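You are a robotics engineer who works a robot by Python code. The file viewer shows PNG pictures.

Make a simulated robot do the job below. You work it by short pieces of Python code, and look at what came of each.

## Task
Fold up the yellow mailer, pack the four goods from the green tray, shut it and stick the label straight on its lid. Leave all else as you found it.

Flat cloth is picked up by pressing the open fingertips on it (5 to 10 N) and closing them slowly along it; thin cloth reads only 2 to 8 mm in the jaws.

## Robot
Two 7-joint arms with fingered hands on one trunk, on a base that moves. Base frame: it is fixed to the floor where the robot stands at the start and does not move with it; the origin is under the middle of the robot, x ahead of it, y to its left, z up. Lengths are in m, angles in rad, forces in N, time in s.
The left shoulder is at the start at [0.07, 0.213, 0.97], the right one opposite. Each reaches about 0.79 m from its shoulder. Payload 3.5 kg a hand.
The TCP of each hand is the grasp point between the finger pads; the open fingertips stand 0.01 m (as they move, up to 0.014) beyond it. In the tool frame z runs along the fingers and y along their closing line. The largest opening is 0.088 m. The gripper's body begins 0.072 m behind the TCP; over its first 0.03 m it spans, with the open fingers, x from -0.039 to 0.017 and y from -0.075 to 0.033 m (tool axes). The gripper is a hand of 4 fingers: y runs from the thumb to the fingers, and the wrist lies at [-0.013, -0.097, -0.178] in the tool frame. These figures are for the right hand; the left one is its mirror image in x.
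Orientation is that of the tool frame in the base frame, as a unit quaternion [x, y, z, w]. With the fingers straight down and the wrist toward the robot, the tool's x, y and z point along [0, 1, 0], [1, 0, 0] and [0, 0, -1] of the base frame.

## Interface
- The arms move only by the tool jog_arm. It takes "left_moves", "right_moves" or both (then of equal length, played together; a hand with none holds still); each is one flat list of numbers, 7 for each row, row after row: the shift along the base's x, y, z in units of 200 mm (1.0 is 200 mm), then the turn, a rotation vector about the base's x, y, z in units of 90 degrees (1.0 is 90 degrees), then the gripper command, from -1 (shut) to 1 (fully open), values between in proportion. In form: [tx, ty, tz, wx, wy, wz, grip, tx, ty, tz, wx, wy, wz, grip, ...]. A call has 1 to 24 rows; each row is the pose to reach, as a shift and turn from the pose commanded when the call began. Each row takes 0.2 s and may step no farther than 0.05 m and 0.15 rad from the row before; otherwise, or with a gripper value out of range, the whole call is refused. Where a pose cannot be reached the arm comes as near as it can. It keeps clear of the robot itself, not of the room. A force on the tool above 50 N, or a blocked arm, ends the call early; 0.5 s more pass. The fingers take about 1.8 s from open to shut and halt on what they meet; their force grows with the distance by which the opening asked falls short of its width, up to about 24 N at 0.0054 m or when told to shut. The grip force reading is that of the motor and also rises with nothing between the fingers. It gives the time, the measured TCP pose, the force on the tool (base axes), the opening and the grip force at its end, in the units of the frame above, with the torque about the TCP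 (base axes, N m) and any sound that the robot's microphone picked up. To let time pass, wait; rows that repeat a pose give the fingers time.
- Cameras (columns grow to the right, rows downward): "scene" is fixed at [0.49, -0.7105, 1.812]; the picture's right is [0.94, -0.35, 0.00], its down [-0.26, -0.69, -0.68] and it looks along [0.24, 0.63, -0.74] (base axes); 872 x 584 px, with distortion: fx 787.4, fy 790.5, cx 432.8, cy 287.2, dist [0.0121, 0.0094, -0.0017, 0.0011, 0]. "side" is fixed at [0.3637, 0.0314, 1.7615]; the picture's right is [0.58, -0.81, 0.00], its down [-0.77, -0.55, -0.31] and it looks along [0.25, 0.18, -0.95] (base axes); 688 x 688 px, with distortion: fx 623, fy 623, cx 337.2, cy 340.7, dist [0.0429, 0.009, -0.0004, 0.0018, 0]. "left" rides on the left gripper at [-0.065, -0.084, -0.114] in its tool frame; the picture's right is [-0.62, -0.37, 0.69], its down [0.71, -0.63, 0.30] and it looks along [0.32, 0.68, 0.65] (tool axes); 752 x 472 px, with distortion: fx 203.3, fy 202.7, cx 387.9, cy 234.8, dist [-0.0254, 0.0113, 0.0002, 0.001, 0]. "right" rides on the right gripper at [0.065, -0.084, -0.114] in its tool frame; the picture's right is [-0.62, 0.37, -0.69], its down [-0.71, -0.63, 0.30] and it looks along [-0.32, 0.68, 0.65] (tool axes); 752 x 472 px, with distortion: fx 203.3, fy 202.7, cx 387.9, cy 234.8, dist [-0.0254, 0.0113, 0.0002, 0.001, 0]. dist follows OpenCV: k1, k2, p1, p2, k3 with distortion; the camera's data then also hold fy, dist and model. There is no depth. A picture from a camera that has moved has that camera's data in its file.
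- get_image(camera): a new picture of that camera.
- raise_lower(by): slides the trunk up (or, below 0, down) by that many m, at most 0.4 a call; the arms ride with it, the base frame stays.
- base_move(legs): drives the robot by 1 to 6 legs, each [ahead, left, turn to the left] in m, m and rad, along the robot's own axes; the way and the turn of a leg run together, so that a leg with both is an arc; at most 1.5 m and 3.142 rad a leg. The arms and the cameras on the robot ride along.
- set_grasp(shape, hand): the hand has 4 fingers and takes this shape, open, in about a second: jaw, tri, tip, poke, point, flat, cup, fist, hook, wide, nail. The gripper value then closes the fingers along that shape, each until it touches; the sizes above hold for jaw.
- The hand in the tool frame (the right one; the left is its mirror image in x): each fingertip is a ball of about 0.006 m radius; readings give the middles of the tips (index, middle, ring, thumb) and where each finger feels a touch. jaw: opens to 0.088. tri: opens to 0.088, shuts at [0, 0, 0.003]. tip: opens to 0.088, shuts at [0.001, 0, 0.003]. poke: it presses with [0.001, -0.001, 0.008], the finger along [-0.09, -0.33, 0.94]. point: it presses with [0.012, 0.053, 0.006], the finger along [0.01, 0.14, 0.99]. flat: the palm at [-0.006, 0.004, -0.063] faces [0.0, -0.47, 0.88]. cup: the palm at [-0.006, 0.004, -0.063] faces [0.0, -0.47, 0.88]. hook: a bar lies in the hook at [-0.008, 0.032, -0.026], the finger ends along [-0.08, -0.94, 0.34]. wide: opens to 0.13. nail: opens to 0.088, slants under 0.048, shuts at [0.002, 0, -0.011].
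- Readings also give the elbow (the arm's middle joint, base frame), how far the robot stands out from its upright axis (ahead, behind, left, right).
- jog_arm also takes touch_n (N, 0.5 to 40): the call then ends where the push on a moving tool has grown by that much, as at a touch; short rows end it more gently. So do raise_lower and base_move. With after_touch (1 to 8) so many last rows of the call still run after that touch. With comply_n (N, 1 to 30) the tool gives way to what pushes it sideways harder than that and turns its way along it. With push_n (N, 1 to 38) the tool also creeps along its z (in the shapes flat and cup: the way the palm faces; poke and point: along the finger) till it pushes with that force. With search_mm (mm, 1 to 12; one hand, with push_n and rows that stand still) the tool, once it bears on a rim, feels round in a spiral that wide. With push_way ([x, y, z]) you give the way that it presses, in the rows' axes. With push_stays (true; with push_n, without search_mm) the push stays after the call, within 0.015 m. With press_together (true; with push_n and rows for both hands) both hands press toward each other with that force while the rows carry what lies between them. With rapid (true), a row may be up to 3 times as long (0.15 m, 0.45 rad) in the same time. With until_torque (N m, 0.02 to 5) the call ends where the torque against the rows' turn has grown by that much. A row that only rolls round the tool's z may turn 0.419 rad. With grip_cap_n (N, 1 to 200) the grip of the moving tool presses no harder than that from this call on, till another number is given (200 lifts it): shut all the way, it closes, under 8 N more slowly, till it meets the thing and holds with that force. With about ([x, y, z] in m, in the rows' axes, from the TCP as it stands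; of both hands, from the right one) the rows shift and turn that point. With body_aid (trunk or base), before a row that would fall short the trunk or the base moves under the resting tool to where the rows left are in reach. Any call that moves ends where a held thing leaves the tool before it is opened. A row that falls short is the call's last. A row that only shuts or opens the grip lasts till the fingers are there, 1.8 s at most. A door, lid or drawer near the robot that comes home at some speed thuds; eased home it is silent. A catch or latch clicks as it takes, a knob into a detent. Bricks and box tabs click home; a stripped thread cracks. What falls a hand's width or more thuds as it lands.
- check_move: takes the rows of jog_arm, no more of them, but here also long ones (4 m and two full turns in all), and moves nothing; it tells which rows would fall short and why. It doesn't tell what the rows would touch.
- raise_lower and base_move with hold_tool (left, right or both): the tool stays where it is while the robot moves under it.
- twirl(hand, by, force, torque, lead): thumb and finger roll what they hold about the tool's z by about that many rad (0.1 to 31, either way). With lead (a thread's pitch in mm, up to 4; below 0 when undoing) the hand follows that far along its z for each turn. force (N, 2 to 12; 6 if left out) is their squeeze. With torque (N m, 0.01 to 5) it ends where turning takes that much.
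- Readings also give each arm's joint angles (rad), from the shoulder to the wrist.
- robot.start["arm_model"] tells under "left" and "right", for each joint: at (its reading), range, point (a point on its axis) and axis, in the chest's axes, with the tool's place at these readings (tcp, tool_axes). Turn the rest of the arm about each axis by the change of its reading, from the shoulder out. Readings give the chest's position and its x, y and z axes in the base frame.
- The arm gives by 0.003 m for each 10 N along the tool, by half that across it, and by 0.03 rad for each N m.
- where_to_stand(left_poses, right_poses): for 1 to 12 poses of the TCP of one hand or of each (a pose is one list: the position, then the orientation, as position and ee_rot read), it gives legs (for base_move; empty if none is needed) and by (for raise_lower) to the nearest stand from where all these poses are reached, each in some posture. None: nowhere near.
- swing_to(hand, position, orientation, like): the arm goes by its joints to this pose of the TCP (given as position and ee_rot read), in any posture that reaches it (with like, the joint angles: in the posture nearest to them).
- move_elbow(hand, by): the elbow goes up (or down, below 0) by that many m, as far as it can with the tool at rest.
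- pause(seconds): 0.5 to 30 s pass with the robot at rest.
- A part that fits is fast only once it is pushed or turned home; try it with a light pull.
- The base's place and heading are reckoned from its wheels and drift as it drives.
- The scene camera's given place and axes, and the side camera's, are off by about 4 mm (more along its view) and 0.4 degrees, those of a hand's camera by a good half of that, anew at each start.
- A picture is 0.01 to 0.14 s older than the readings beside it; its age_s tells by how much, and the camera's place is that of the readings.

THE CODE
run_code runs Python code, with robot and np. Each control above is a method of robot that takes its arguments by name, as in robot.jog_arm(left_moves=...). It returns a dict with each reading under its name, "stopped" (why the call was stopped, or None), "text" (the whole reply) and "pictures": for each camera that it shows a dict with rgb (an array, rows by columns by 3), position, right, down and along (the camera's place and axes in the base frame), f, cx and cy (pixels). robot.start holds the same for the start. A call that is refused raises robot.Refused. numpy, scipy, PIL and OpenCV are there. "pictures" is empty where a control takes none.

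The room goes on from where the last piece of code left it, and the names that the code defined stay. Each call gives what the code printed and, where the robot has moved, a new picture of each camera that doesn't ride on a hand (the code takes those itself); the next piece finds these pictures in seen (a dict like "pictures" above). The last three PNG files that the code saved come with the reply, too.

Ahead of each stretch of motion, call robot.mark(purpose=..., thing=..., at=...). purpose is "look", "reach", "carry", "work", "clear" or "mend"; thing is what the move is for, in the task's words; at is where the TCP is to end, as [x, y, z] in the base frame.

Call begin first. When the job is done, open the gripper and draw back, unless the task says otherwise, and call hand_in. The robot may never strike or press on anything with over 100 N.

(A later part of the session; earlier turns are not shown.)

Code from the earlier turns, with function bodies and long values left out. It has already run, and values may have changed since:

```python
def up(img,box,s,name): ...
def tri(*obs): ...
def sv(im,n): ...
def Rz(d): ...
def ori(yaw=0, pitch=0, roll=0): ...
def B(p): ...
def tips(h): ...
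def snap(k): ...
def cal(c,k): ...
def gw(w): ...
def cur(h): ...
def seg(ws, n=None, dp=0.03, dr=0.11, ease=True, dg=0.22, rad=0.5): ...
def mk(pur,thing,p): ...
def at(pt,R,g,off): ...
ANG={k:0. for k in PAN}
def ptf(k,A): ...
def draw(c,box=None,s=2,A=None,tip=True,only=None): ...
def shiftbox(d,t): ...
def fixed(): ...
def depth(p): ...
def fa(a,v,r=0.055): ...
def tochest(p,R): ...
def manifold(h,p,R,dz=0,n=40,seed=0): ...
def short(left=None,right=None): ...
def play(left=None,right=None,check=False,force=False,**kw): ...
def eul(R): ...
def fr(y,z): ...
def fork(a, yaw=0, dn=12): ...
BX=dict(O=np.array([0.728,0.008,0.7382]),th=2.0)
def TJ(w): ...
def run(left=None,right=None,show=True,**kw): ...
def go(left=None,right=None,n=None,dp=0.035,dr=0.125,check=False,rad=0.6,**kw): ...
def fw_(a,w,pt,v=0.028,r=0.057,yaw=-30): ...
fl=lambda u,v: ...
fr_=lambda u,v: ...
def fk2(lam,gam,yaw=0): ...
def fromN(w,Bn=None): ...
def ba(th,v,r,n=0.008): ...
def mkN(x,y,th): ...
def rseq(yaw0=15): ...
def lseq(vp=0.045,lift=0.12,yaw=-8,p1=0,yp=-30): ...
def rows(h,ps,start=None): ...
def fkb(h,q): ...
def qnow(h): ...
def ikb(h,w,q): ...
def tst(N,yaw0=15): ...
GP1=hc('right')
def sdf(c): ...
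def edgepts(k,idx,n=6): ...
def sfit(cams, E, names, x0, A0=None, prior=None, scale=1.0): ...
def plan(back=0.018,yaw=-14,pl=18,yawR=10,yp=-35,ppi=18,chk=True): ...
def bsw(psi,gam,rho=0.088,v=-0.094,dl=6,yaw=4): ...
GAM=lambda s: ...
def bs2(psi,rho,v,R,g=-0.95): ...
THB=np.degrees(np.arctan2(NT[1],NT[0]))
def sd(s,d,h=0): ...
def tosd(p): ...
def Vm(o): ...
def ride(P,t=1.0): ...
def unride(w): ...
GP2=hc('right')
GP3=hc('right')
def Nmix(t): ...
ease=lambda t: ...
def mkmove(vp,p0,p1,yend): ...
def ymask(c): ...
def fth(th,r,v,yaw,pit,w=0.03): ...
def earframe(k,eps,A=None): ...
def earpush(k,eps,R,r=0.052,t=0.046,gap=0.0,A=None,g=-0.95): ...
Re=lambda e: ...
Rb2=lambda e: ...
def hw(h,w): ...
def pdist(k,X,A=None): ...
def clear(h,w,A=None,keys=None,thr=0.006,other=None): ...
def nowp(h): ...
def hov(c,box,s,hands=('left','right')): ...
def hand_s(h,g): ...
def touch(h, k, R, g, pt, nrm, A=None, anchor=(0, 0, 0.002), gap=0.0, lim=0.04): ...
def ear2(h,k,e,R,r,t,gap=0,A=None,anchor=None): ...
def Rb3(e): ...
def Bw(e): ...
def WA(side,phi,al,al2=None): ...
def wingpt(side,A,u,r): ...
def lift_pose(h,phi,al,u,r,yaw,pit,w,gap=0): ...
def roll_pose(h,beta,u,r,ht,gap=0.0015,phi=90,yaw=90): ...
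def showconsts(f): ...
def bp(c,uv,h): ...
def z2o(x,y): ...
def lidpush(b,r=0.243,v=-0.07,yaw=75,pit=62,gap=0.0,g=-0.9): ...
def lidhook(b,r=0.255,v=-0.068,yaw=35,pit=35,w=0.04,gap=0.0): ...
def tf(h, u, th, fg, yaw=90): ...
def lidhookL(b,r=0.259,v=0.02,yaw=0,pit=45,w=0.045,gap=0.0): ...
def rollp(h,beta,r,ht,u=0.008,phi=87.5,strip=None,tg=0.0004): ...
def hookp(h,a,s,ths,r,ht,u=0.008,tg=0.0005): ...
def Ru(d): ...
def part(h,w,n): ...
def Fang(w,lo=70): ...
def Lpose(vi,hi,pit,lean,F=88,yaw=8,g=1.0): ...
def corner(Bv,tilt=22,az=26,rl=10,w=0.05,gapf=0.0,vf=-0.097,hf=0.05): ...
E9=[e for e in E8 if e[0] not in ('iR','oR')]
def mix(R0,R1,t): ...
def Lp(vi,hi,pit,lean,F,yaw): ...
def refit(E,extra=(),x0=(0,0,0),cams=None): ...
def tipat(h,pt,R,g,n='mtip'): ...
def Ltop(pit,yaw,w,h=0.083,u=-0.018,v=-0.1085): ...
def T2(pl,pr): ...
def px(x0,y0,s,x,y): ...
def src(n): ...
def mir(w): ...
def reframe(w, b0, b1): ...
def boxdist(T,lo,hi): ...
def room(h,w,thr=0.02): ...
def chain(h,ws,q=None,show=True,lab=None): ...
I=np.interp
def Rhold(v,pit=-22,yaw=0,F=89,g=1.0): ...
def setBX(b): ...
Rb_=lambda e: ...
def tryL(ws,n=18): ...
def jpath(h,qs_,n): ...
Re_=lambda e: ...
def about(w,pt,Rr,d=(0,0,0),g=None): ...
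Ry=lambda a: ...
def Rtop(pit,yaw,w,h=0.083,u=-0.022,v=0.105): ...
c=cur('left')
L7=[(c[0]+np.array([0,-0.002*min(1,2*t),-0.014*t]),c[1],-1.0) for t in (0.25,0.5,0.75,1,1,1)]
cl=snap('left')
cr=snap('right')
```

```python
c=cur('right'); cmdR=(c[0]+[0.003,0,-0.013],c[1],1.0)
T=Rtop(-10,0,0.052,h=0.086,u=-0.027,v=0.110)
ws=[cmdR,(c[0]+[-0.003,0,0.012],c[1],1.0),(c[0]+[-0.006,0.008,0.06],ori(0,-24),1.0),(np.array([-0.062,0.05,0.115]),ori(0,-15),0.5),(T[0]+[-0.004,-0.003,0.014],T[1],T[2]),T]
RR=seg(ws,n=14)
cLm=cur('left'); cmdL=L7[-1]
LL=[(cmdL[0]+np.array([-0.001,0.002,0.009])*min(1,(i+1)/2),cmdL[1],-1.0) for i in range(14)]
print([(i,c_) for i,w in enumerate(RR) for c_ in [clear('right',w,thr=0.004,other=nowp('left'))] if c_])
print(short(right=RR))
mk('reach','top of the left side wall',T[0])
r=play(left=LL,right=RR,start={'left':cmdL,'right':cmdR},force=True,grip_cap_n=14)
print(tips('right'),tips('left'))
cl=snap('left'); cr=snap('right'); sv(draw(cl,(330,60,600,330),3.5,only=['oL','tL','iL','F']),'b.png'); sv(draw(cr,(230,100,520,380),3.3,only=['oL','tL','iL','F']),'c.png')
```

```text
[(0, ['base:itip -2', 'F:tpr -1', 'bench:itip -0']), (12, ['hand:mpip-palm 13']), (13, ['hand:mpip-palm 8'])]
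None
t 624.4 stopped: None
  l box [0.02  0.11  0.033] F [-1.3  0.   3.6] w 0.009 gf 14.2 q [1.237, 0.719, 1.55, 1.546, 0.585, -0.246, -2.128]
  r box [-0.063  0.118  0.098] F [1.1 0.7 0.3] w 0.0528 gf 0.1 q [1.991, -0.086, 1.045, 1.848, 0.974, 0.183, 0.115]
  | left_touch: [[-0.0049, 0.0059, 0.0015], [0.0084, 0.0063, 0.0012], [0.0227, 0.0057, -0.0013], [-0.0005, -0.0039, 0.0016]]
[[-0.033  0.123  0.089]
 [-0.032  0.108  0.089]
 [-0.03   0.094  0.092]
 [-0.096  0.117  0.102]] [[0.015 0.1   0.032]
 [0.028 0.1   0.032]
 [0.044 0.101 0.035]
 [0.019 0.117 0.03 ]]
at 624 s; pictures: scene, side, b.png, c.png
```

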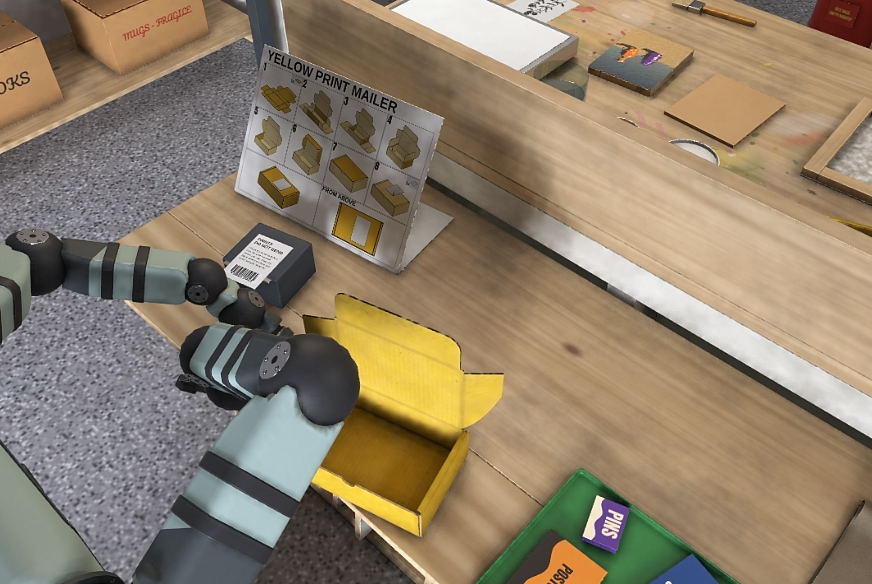

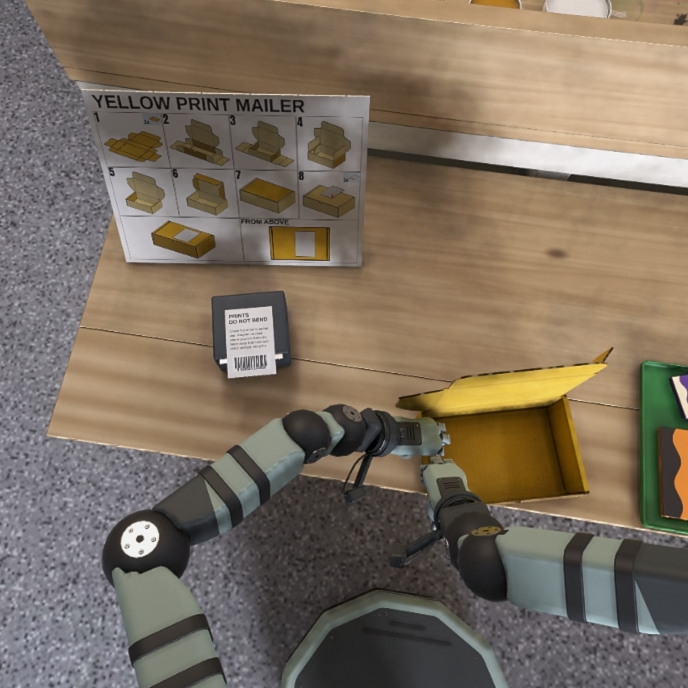

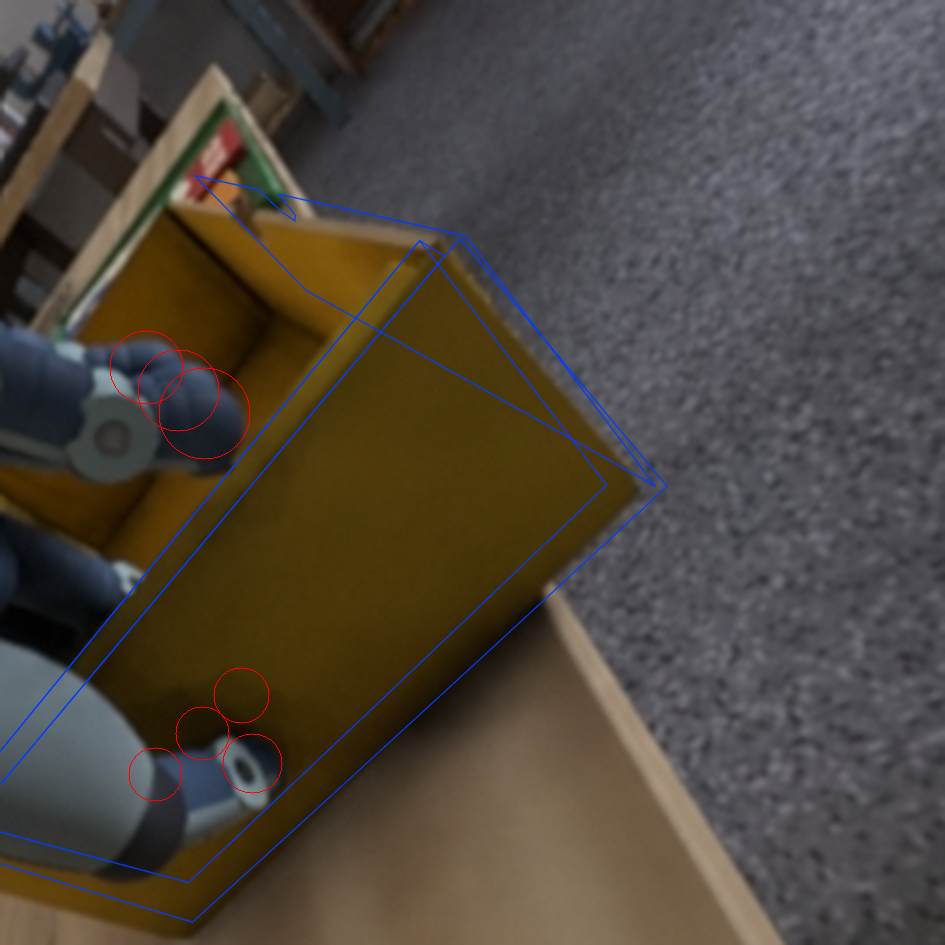

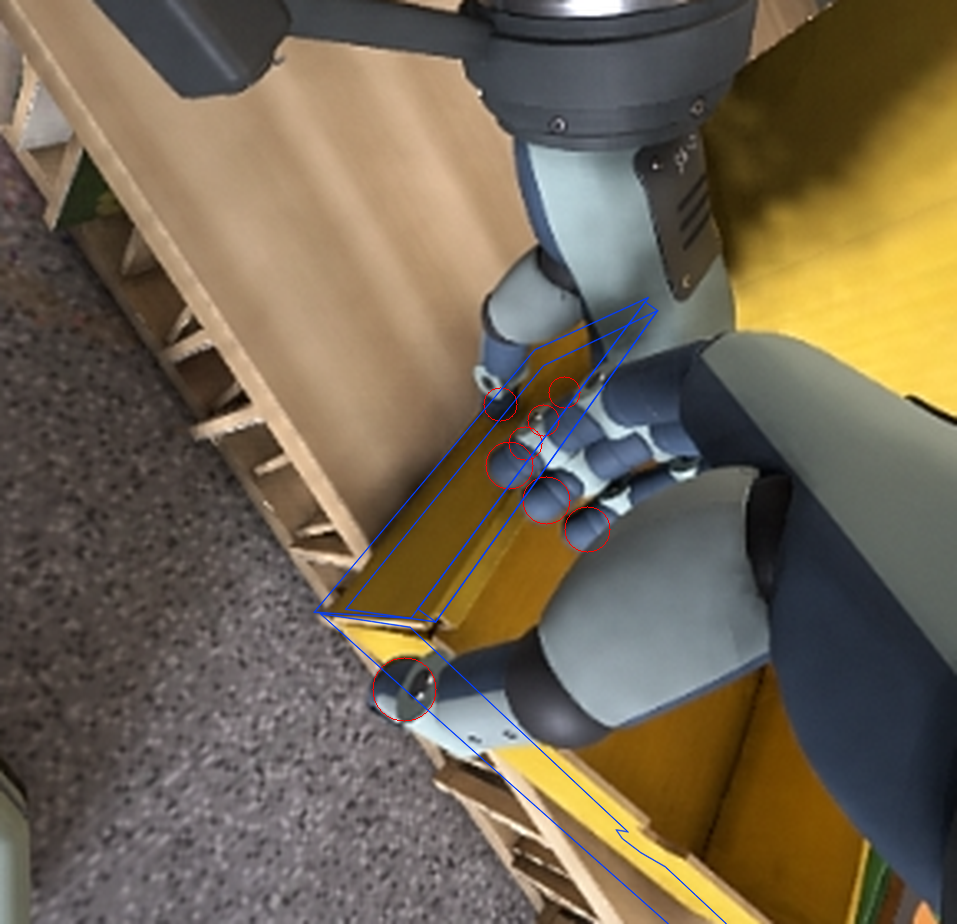

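```python
cs=fixed()
E11=[e for e in E9 if e[0] in('tuck','dR')]+edgepts('base',[3],4)
print(set(e[0] for e in E9))
piv=np.array([0.02,0.11,0]); dy=5.0; off=piv-Rz(dy)@piv
E11=[e for e in E9 if e[0] in('tuck','dR','dL')]
x=sfit([cs['scene'],cs['side']],E11+edgepts('F',[6],5),['x','y','yaw'],[off[0]*1000,off[1]*1000,dy])[0]
shiftbox(x[:2]/1000,x[2]); print(tips('right'),tips('left'))
sv(draw(cs['side'],(380,330,640,540),3.6),'a.png')
sv(draw(cl,(400,100,500,200),9,only=['oL','tL','iL','F']),'b.png'); sv(draw(cr,(320,220,420,320),9,only=['oL','tL','iL','F']),'c.png')
```

```text
{'oL', 'dL', 'tuck', 'iL', 'eBL', 'dR'}
{'x': 7.6, 'y': -3.5, 'yaw': 2.9} inl 0.74
box now {'O': array([ 0.631, -0.101,  0.738]), 'th': np.float64(42.26859199221664)}
[[-0.035  0.128  0.089]
 [-0.034  0.114  0.089]
 [-0.033  0.099  0.092]
 [-0.097  0.126  0.102]] [[0.013 0.103 0.032]
 [0.026 0.102 0.032]
 [0.042 0.102 0.035]
 [0.018 0.12  0.03 ]]
at 624 s; pictures: a.png, b.png, c.png
```

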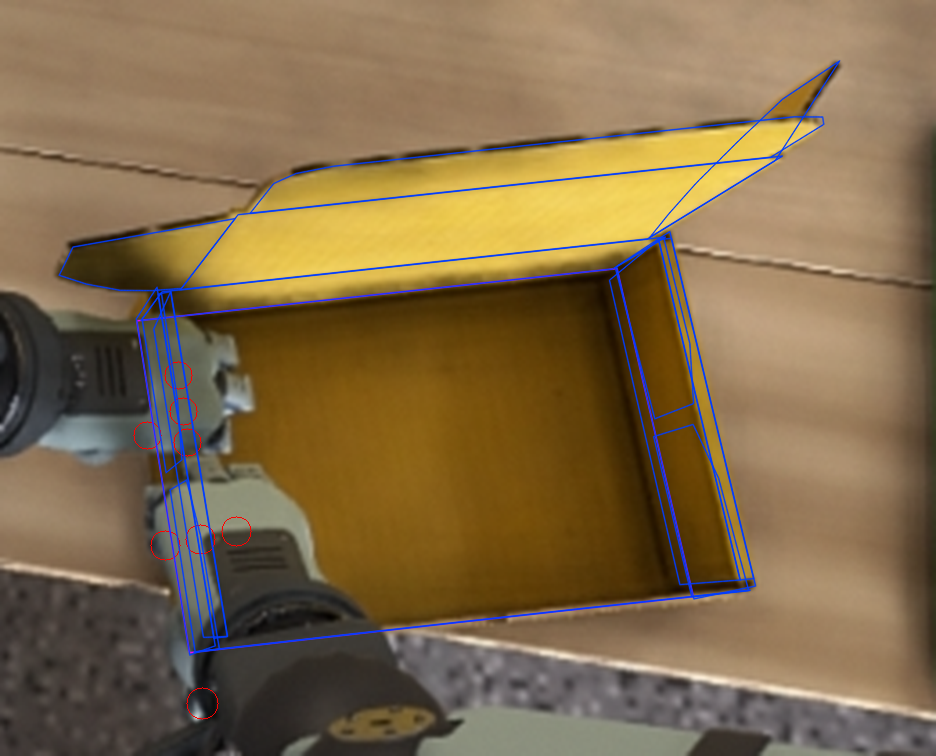

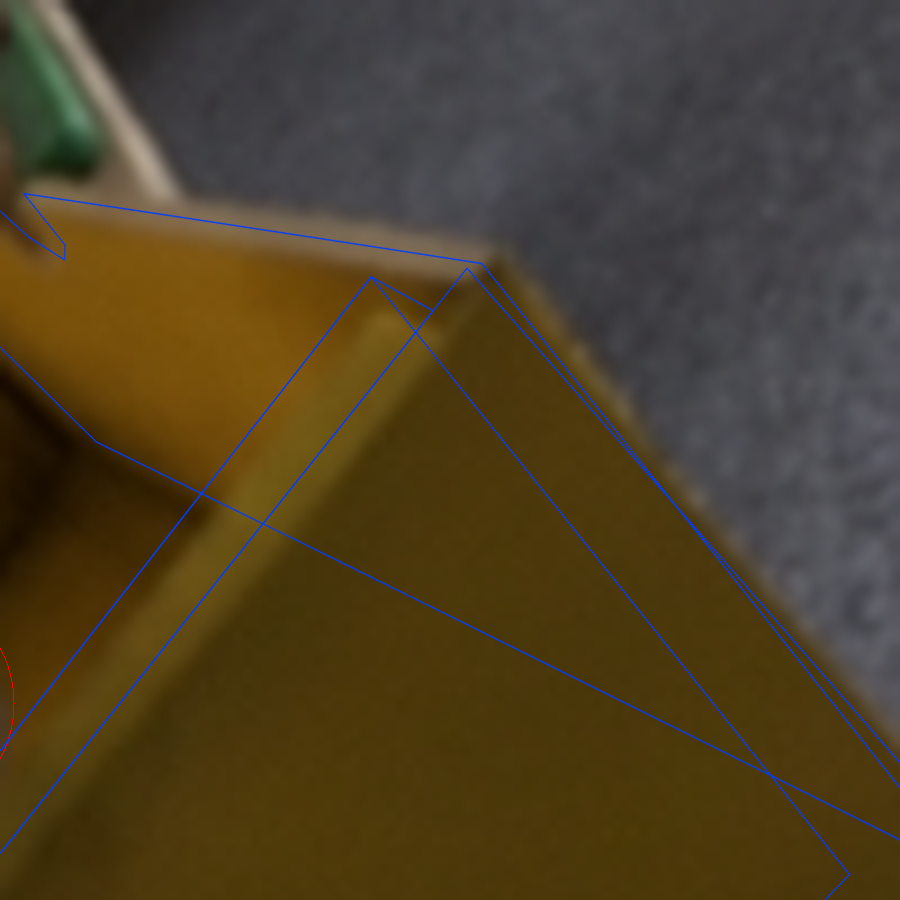

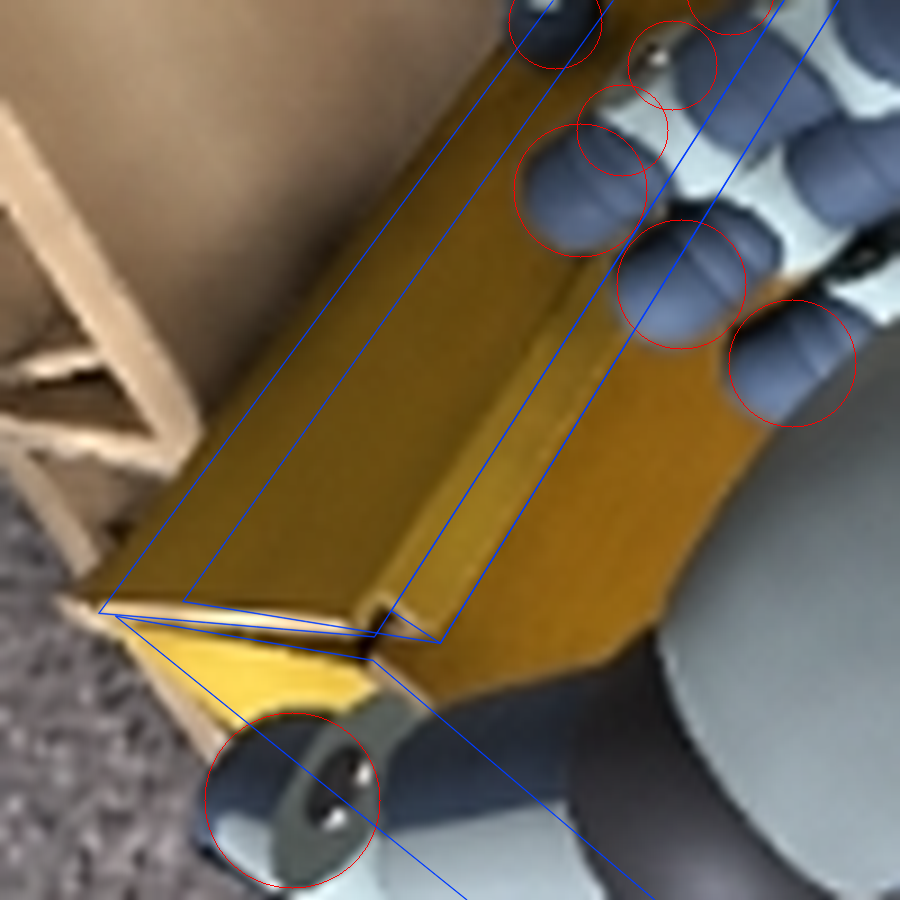

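```python
for n,a,b in [('ridge',(383,310),(437,632)),('strip-outer',(445,337),(380,597)),('outer top',(497,275),(355,618))]:
    r_=tri((cl,px(400,100,9,*a)),(cr,px(320,220,9,*b))); print(n,B(r_[0]).round(4).tolist(),np.round(r_[1],4))
print(depth(np.array([-0.028,0.109,0])))
```

```text
ridge [-0.071, 0.1069, 0.0709] [0. 0.]
strip-outer [-0.0713, 0.1131, 0.0691] [0. 0.]
outer top [-0.075, 0.1147, 0.07] [0. 0.]
0.021110751306495534
at 624 s; pictures: none, as the robot has not moved
```

```python
c0=cur('right'); tp=tips('right')
d=np.array([-0.029,0.1083,0.080])-tp[1]; print(d)
w=(c0[0]+d,c0[1],c0[2]); print(clear('right',w,other=nowp('left')))
mk('work','top of the left side wall',w[0])
r=play(right=[(c0[0]+d*[0.8,1,0.4],c0[1],c0[2]),w],show=False); print(tips('right')[1])
r=play(right=[cur('right')]*8,push_n=28,push_way=[0,0,-1],force=True)
print(tips('right'))
cl=snap('left'); cr=snap('right')
up(cl['rgb'],(330,60,600,330),3.5,'b.png'); up(cr['rgb'],(230,100,520,380),3.3,'c.png')
```

```text
[ 0.005 -0.005 -0.009]
['eFL:mtip 6', 'oL:mtip 2', 'tL:mtip -0', 'iL:mtip -0', 'hand:mpip-palm 6']
[-0.028  0.108  0.079]
t 627.5 stopped: None
  l box [0.017 0.114 0.033] F [3.8 0.9 0.6] w 0.0093 gf 14.0 q [1.236, 0.714, 1.548, 1.529, 0.586, -0.257, -2.128]
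  r box [-0.054  0.118  0.083] F [-2.9 -1.3 30.4] w 0.0508 gf 0.1 q [1.958, -0.093, 1.0, 1.827, 0.942, 0.255, 0.099]
  | left_mean force: [2.71, 1.93, 1.0]
  | left_touch: [[-0.0047, 0.0068, 0.0025], [0.009, 0.0056, 0.0016], [0.0222, 0.007, -0.0009], [0.0013, -0.003, 0.0018]]
  | right_mean force: [-0.25, -1.49, 21.95]
  | right_touch: [-, [-0.0056, 0.0261, 0.0089], -, -]
[[-0.024  0.122  0.075]
 [-0.028  0.108  0.077]
 [-0.022  0.093  0.079]
 [-0.087  0.12   0.086]]
at 628 s; pictures: scene, side, b.png, c.png
```

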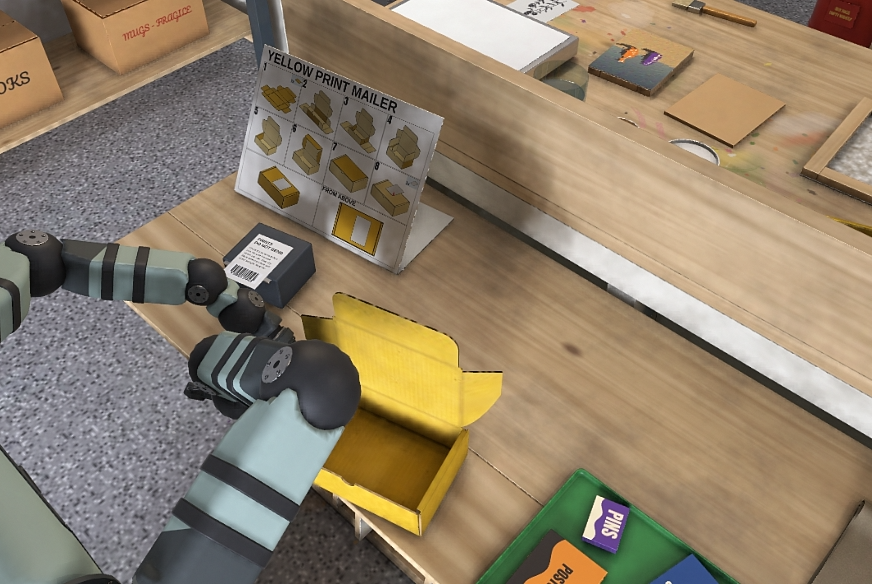

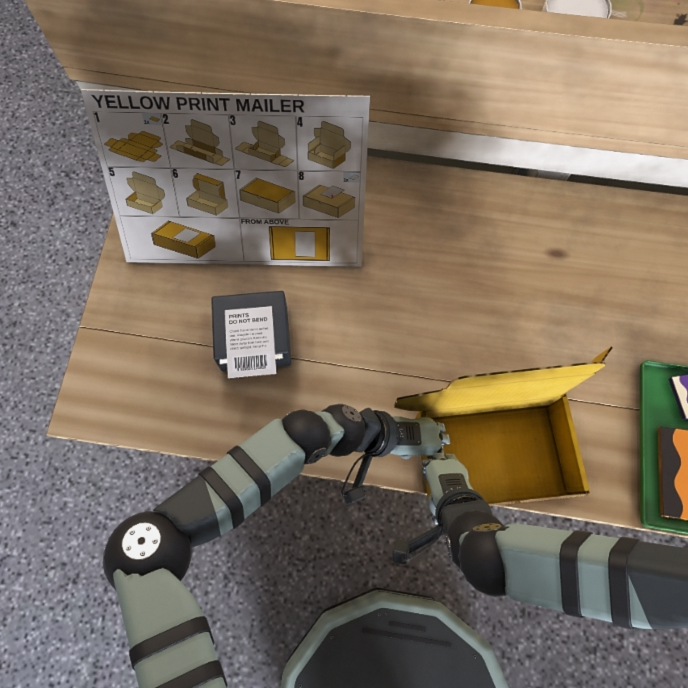

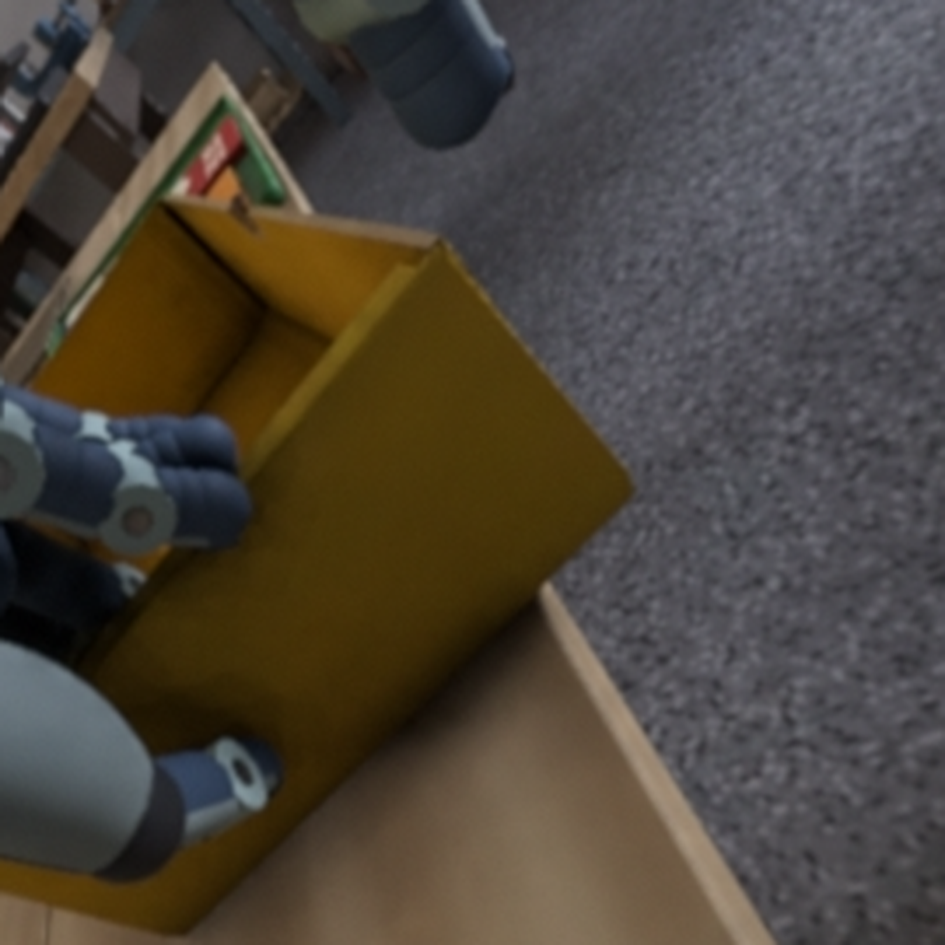

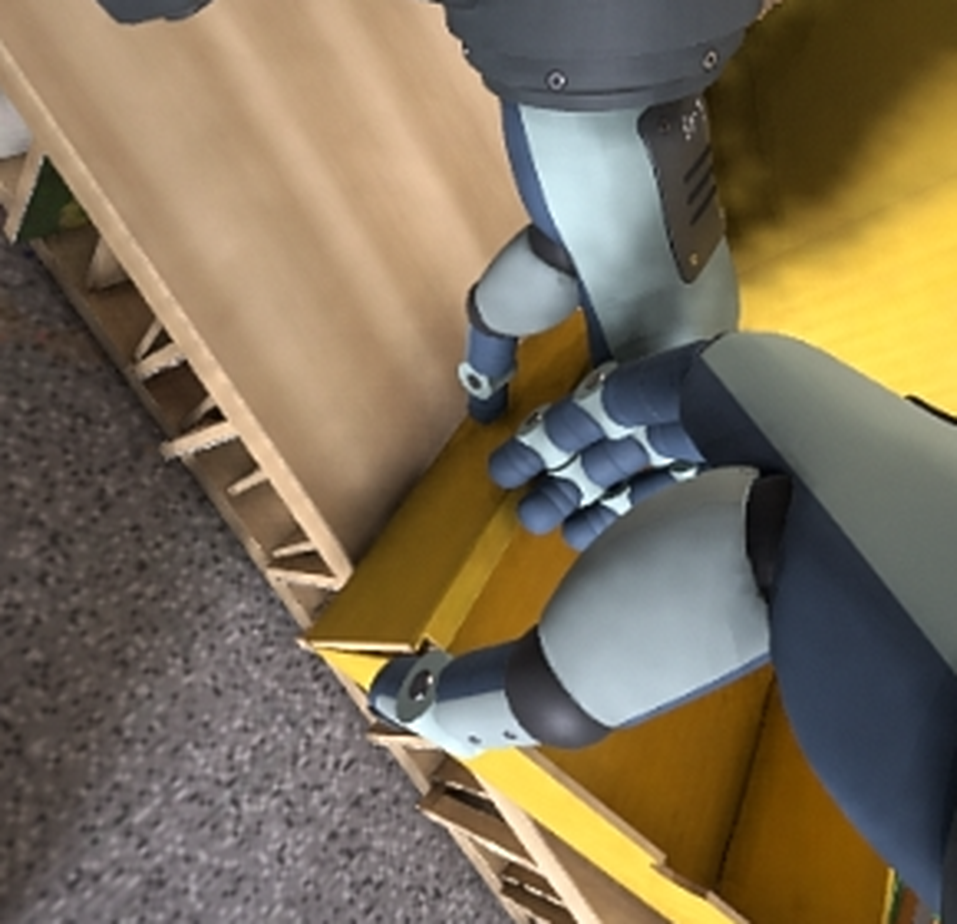

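```python
HEARD=[]
def snap(k):
    r=robot.get_image(camera=k)
    for l in r['text'].split('\n'):
        if 'heard' in l: HEARD.append(l); print('   (picture reply)',l)
    return cal(r['pictures'][k],k)
print(robot.get_image(camera='left')['text'][:1500])
mk('work','left inner wall of the mailer: press it out against the ears',cur('left')[0])
r=play(left=[cur('left')]*5,grip_cap_n=200,force=True)
print(tips('left'),tips('right'))
```

```text
taken
t 629.0 stopped: None
  l box [0.017 0.115 0.033] F [3.1 1.4 0.5] w 0.0072 gf 23.8 q [1.237, 0.712, 1.548, 1.529, 0.586, -0.257, -2.128]
  r box [-0.055  0.119  0.084] F [-6.1 -1.2 31.6] w 0.0518 gf 0.1 q [1.958, -0.091, 1.002, 1.827, 0.944, 0.248, 0.099]
  | left_mean force: [2.66, 2.66, 0.85]
  | left_touch: [[-0.0066, 0.0076, 0.0028], [0.0086, 0.0055, 0.0024], [0.0235, 0.0061, -0.0003], [0.0012, -0.0023, 0.001]]
  | right_mean force: [-2.07, -3.19, 30.91]
  | right_touch: [-, [-0.0058, 0.028, 0.0097], -, -]
[[0.01  0.105 0.032]
 [0.025 0.104 0.032]
 [0.039 0.105 0.034]
 [0.018 0.121 0.03 ]] [[-0.025  0.123  0.076]
 [-0.028  0.109  0.077]
 [-0.024  0.094  0.079]
 [-0.089  0.121  0.087]]
at 629 s; pictures: scene, side
```

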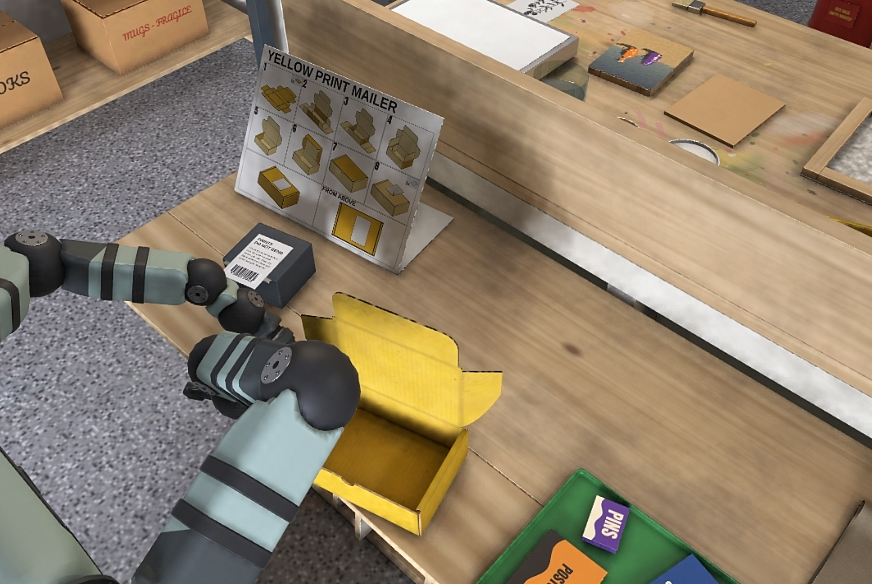

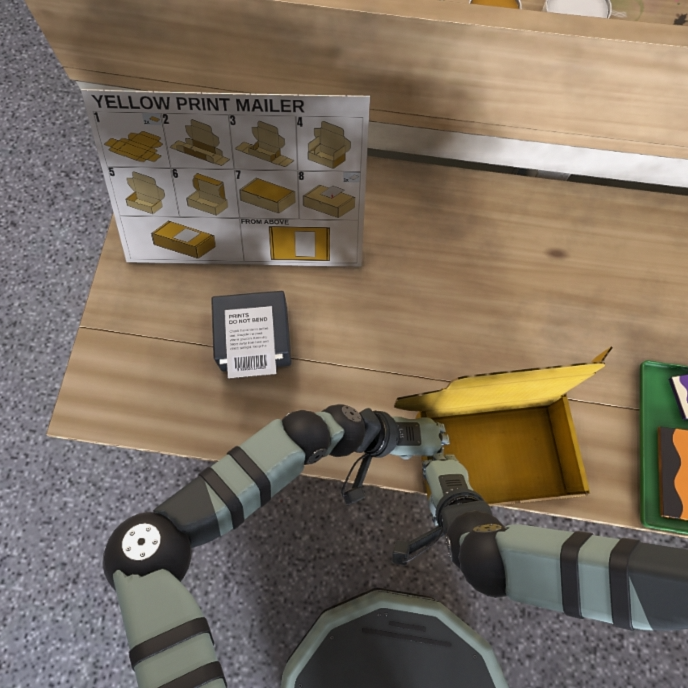

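```python
cl=snap('left'); cr=snap('right')
up(cl['rgb'],(425,110,485,170),16,'b.png'); up(cr['rgb'],(315,255,385,315),14,'c.png')
up(cl['rgb'],(360,170,540,340),5.5,'a.png')
```

```text
at 629 s; pictures: b.png, c.png, a.png
```

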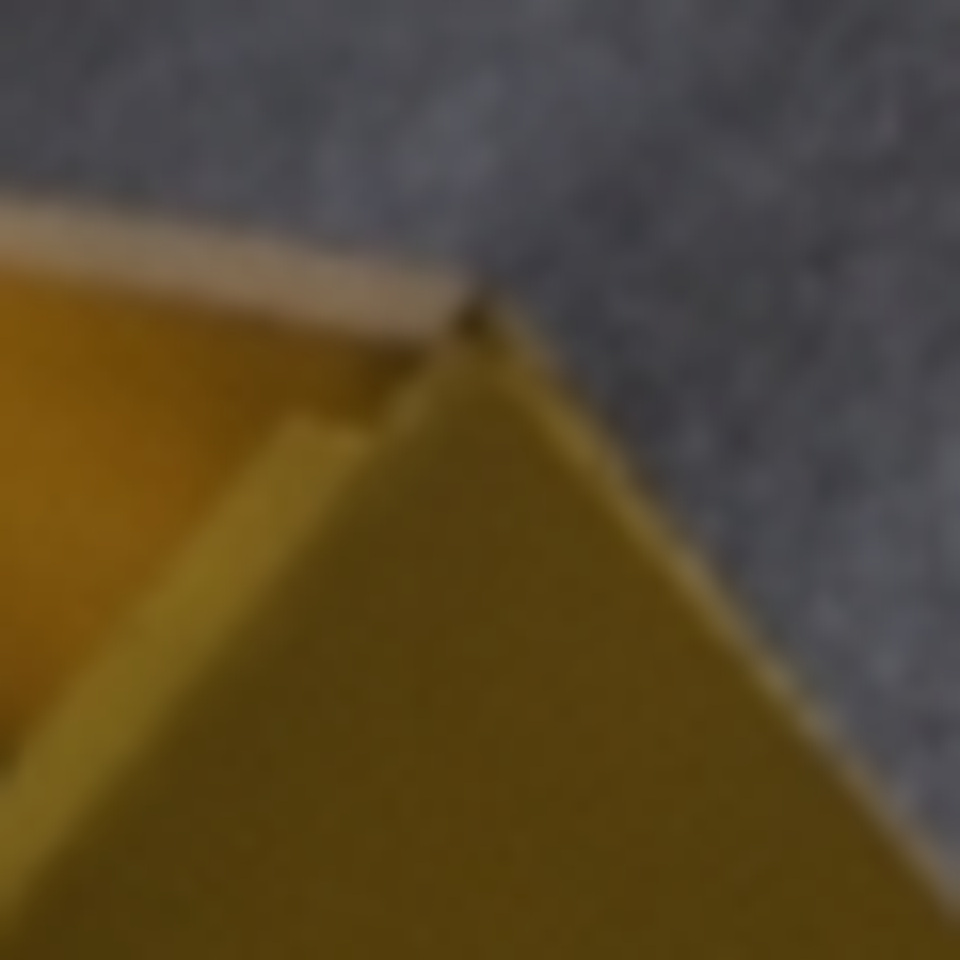

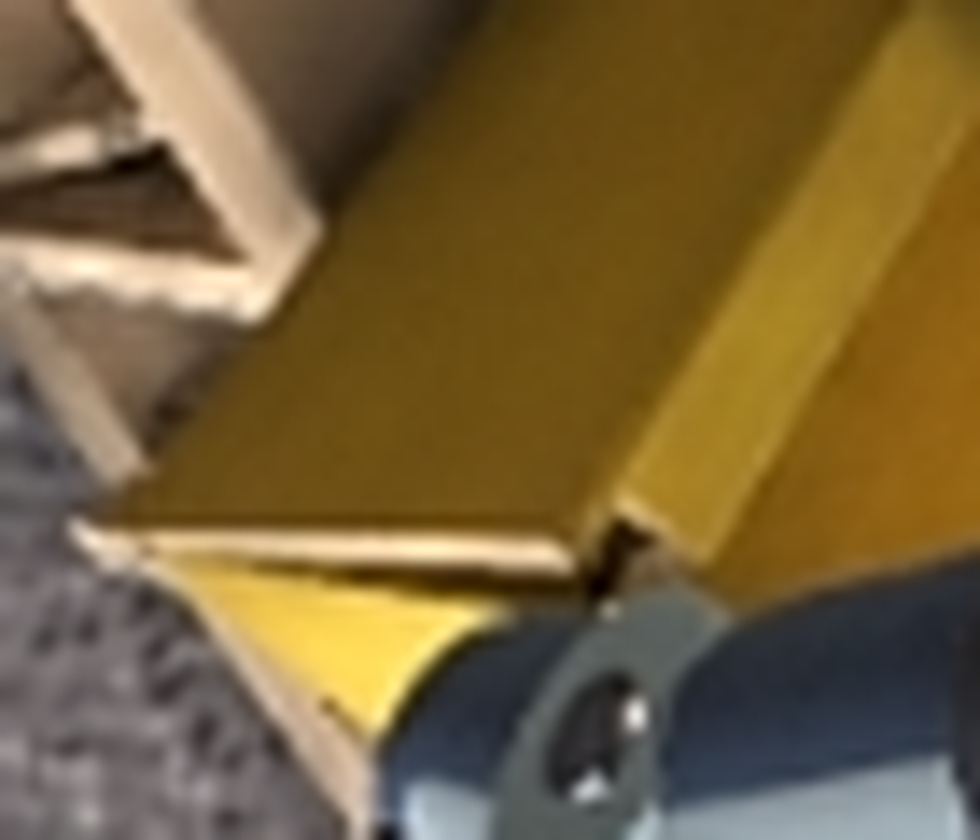

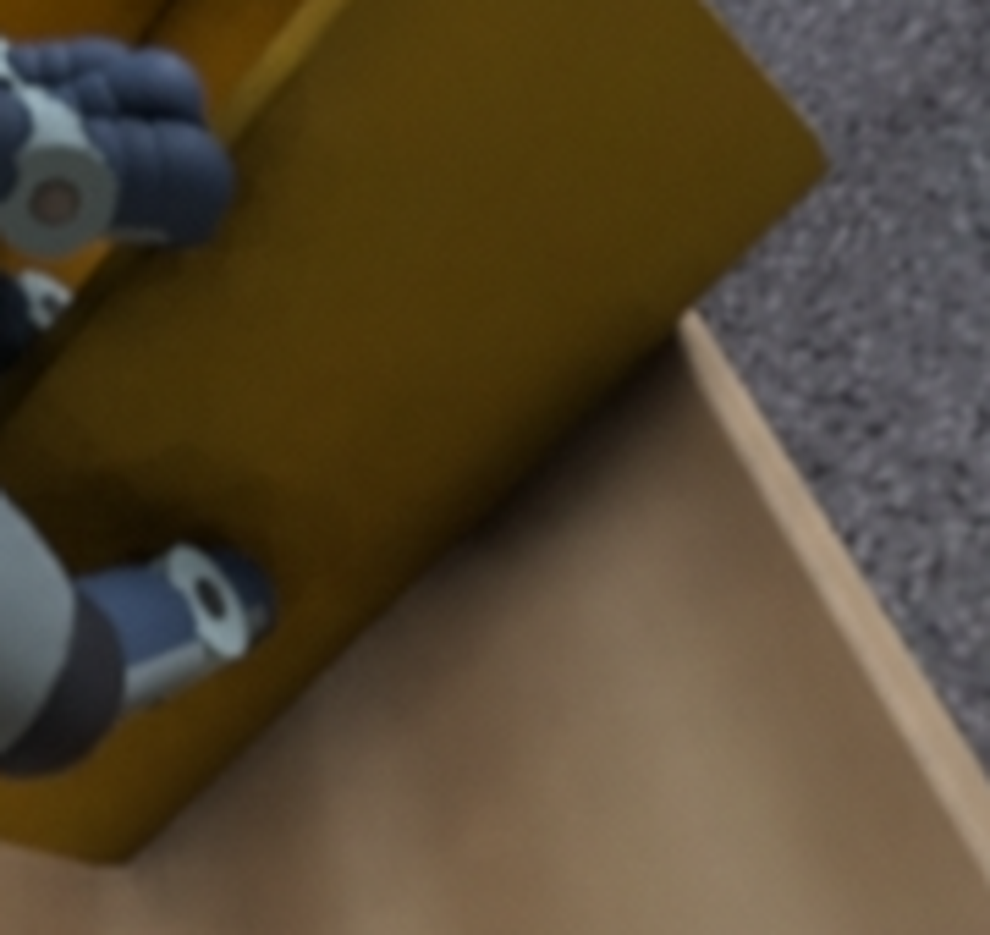

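```python
for n,a,b in [('ridge',(295,412),(708,562)),('strip-outer',(375,437),(615,497)),('outer top',(480,340),(560,535))]:
    r_=tri((cl,px(425,110,16,*a)),(cr,px(315,255,14,*b))); print(n,B(r_[0]).round(4).tolist(),np.round(r_[1],4))
r_=tri((cl,px(360,170,5.5,830,162)),(cr,px(315,255,14,105,525))); print('bottom',B(r_[0]).round(4).tolist())
```

```text
ridge [-0.0707, 0.1095, 0.0709] [0.001 0.001]
strip-outer [-0.0708, 0.1163, 0.0708] [0. 0.]
outer top [-0.0745, 0.1181, 0.071] [0. 0.]
bottom [-0.0743, 0.1169, 0.003]
at 629 s; pictures: none, as the robot has not moved
```

```python
cs=fixed()
x=sfit([cs['scene'],cs['side']],E11+edgepts('F',[6],5),['x','y','yaw','roll'],[0,0,0,0])[0]
shiftbox(x[:2]/1000,x[2]); ANG.update(tL=88,iL=92,oL=90,F=88)
BX0={'O':BX['O'].copy(),'th':BX['th']}; BX1={'O':sd(-0.36,0.112),'th':THB+0.5}
grabL=cur('left'); curR=cur('right'); print(tosd(BX['O']),BX['th']-THB,grabL[0],eul(grabL[1]))
def flap(h,phi,R,r,a,gap=0,anchor=(0.0,0.002,0.003),A=None):
    k='dL' if h=='left' else 'dR'; m=1 if h=='left' else -1; A={**(A or {}),k:phi}
    Rr,t=ptf(k,{**ANG,**A}); pt=Rr@np.array([0.1425+a,m*(0.102+r),0])+t
    an=np.array(anchor)*([-1,1,1] if h=='left' else 1)
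    return touch(h,k,R,-0.95,pt,-Rr[:,2],A,an,gap)
def contact(h,w,k,A):
    X,r_,N=hw(h,w); d=pdist(k,X,A)-r_; i=d.argmin(); Rr,t=ptf(k,{**ANG,**A}); q=Rr.T@(X[i]-t); return N[i],round(q[0]-0.1425,3),round(abs(q[1])-0.102,3)
setBX(BX1)
RB=at(np.array([-0.005,-0.012,0.009]),ori(0,0),gw(0.06),(0,0,0.003)); print(RB[0],clear('right',RB,thr=0.02))
Rd=lambda p:ori(-I(p,[-45,0,60,110,150],[92,86,75,58,48]),I(p,[0,60,150],[42,48,54]))
PH=(0,14,30,48,68,90,112,130,147)
aD=[flap('left',p,Rd(p),I(p,[0,90],[0.040,0.040]),I(p,[0,60,150],[0.048,0.052,0.056]),anchor=(I(p,[30,100],[0.003,-0.008]),I(p,[30,100],[0.0,0.004]),0.003)) for p in PH]
for p,w in zip(PH,aD): print(p,w[0].round(3),contact('left',w,'dL',{'dL':p}),clear('left',w,{'dL':p},thr=0.015,other=RB),room('left',w,0.04))
chain('left',[grabL]+aD); chain('right',[RB])
setBX(BX0)
```

```text
{'x': 0.0, 'y': 0.5, 'yaw': 0.1, 'roll': -0.6} inl 0.76
box now {'O': array([ 0.631, -0.101,  0.738]), 'th': np.float64(42.338693253751195)}
[-0.375  0.077  0.   ] 15.520818671284033 [0.017 0.114 0.033] [-92.9  13.1  -0.5]
[-0.005 -0.012  0.012] ['base:itip 1', 'F:tip 19', 'bench:itip 3']
0 [0.085 0.144 0.12 ] ('ipr2', np.float64(0.103), np.float64(0.057)) ['dL:ipr2 0'] []
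14 [0.075 0.146 0.121] ('idip', np.float64(0.065), np.float64(0.035)) ['dL:idip 0'] []
30 [0.065 0.145 0.121] ('idip', np.float64(0.067), np.float64(0.036)) ['dL:idip 0'] []
48 [0.051 0.142 0.122] ('idip', np.float64(0.067), np.float64(0.04)) ['dL:idip -0'] []
68 [0.037 0.133 0.122] ('itip', np.float64(0.056), np.float64(0.044)) ['dL:itip 0'] []
90 [0.024 0.118 0.121] ('itip', np.float64(0.056), np.float64(0.049)) ['dL:itip -0'] []
112 [0.021 0.098 0.122] ('itip', np.float64(0.057), np.float64(0.052)) ['dL:itip 0'] []
130 [0.025 0.084 0.123] ('mdip', np.float64(0.073), np.float64(0.039)) ['dL:mdip -0'] []
147 [0.031 0.073 0.123] ('rdip', np.float64(0.072), np.float64(0.025)) ['lid:rdip 12', 'dL:rdip -0'] []
   0 [0.017 0.114 0.033] [-92.9  13.1  -0.5] [ 1.5   0.36  0.92  0.92  0.13 -0.92 -1.97] [0. 0.]
   1 [0.085 0.144 0.12 ] [-86.  42.   0.] [ 1.27  0.33  1.41  0.37 -0.   -1.39 -1.9 ] [0.01  0.005]
   2 [0.075 0.146 0.121] [-83.4  43.4   0. ] [ 1.24  0.37  1.4   0.44 -0.18 -1.34 -1.76] [0. 0.]
   3 [0.065 0.145 0.121] [-80.5  45.    0. ] [ 1.24  0.5   1.31  0.69 -0.43 -1.15 -1.57] [0. 0.]
   4 [0.051 0.142 0.122] [-77.2  46.8   0. ] [ 1.27  0.58  1.17  0.88 -0.62 -0.96 -1.47] [0. 0.]
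   5 [0.037 0.133 0.122] [-72.3  48.5   0. ] [ 1.33  0.66  1.03  1.1  -0.7  -0.73 -1.48] [0. 0.]
   6 [0.024 0.118 0.121] [-64.8  50.    0. ] [ 1.39  0.71  0.93  1.34 -0.72 -0.45 -1.57] [0. 0.]
   7 [0.021 0.098 0.122] [-57.5  51.5   0. ] [ 1.39  0.71  0.91  1.48 -0.74 -0.21 -1.65] [0. 0.]
   8 [0.025 0.084 0.123] [-53.   52.7   0. ] [ 1.38  0.68  0.91  1.52 -0.77 -0.07 -1.69] [0. 0.]
   9 [0.031 0.073 0.123] [-48.8  53.8   0. ] [ 1.35  0.65  0.93  1.54 -0.8   0.04 -1.72] [0. 0.]
   0 [-0.005 -0.012  0.012] [-0. -0.  0.] [ 1.68  0.14  0.88  1.55  0.79  0.51 -0.18] [0. 0.]
at 629 s; pictures: none, as the robot has not moved
```

```python
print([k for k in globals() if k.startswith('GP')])
for n in ['ortho','bortho','onz','tri','proj']: src(n)
ims=[]
for g in (GP1,GP2,GP3):
    print(tosd(g['position']), g['rgb'].shape)
sv(np.vstack([GP1['rgb'],GP2['rgb'],GP3['rgb']]),'a.png')
up(cs['scene']['rgb'],(470,450,770,584),3.3,'b.png')
up(cs['side']['rgb'],(80,80,380,280),3.3,'c.png')
```

```text
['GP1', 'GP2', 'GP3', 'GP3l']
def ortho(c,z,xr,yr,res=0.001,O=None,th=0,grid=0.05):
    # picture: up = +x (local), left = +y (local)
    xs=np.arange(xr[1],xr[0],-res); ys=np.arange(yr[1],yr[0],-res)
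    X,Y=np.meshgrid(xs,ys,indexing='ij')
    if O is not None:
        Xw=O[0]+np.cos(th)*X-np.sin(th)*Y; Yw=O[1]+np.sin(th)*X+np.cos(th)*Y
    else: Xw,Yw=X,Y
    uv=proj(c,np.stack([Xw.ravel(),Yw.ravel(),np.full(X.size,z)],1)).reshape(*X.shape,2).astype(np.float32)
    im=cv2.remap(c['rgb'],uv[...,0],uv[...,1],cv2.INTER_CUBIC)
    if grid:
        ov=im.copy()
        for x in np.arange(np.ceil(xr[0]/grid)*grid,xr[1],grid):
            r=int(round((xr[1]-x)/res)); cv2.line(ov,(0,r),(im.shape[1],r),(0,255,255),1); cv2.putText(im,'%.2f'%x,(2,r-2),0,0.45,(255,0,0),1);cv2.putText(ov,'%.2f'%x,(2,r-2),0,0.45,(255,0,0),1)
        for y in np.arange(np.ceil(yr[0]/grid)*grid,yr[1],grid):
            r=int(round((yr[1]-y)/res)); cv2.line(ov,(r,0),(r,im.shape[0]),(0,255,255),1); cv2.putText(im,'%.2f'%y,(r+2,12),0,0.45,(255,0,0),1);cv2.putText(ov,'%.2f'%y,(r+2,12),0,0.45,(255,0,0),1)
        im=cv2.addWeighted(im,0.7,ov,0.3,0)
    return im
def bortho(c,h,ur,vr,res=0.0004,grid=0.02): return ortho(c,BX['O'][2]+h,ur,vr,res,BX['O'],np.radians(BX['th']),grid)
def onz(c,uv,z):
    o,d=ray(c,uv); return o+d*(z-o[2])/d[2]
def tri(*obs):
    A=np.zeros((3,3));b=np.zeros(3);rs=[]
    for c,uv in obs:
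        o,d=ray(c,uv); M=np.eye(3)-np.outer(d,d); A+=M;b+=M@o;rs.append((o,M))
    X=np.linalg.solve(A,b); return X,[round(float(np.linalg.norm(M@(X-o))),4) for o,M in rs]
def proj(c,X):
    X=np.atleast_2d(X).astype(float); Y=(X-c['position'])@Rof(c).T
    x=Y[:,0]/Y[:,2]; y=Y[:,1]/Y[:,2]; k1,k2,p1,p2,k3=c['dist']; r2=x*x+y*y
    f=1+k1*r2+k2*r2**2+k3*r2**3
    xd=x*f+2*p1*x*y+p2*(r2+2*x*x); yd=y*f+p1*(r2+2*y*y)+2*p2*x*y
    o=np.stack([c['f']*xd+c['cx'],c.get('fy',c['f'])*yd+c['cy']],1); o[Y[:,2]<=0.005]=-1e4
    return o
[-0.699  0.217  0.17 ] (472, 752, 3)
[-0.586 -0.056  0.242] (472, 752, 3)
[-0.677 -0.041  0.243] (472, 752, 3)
at 629 s; pictures: a.png, b.png, c.png
```

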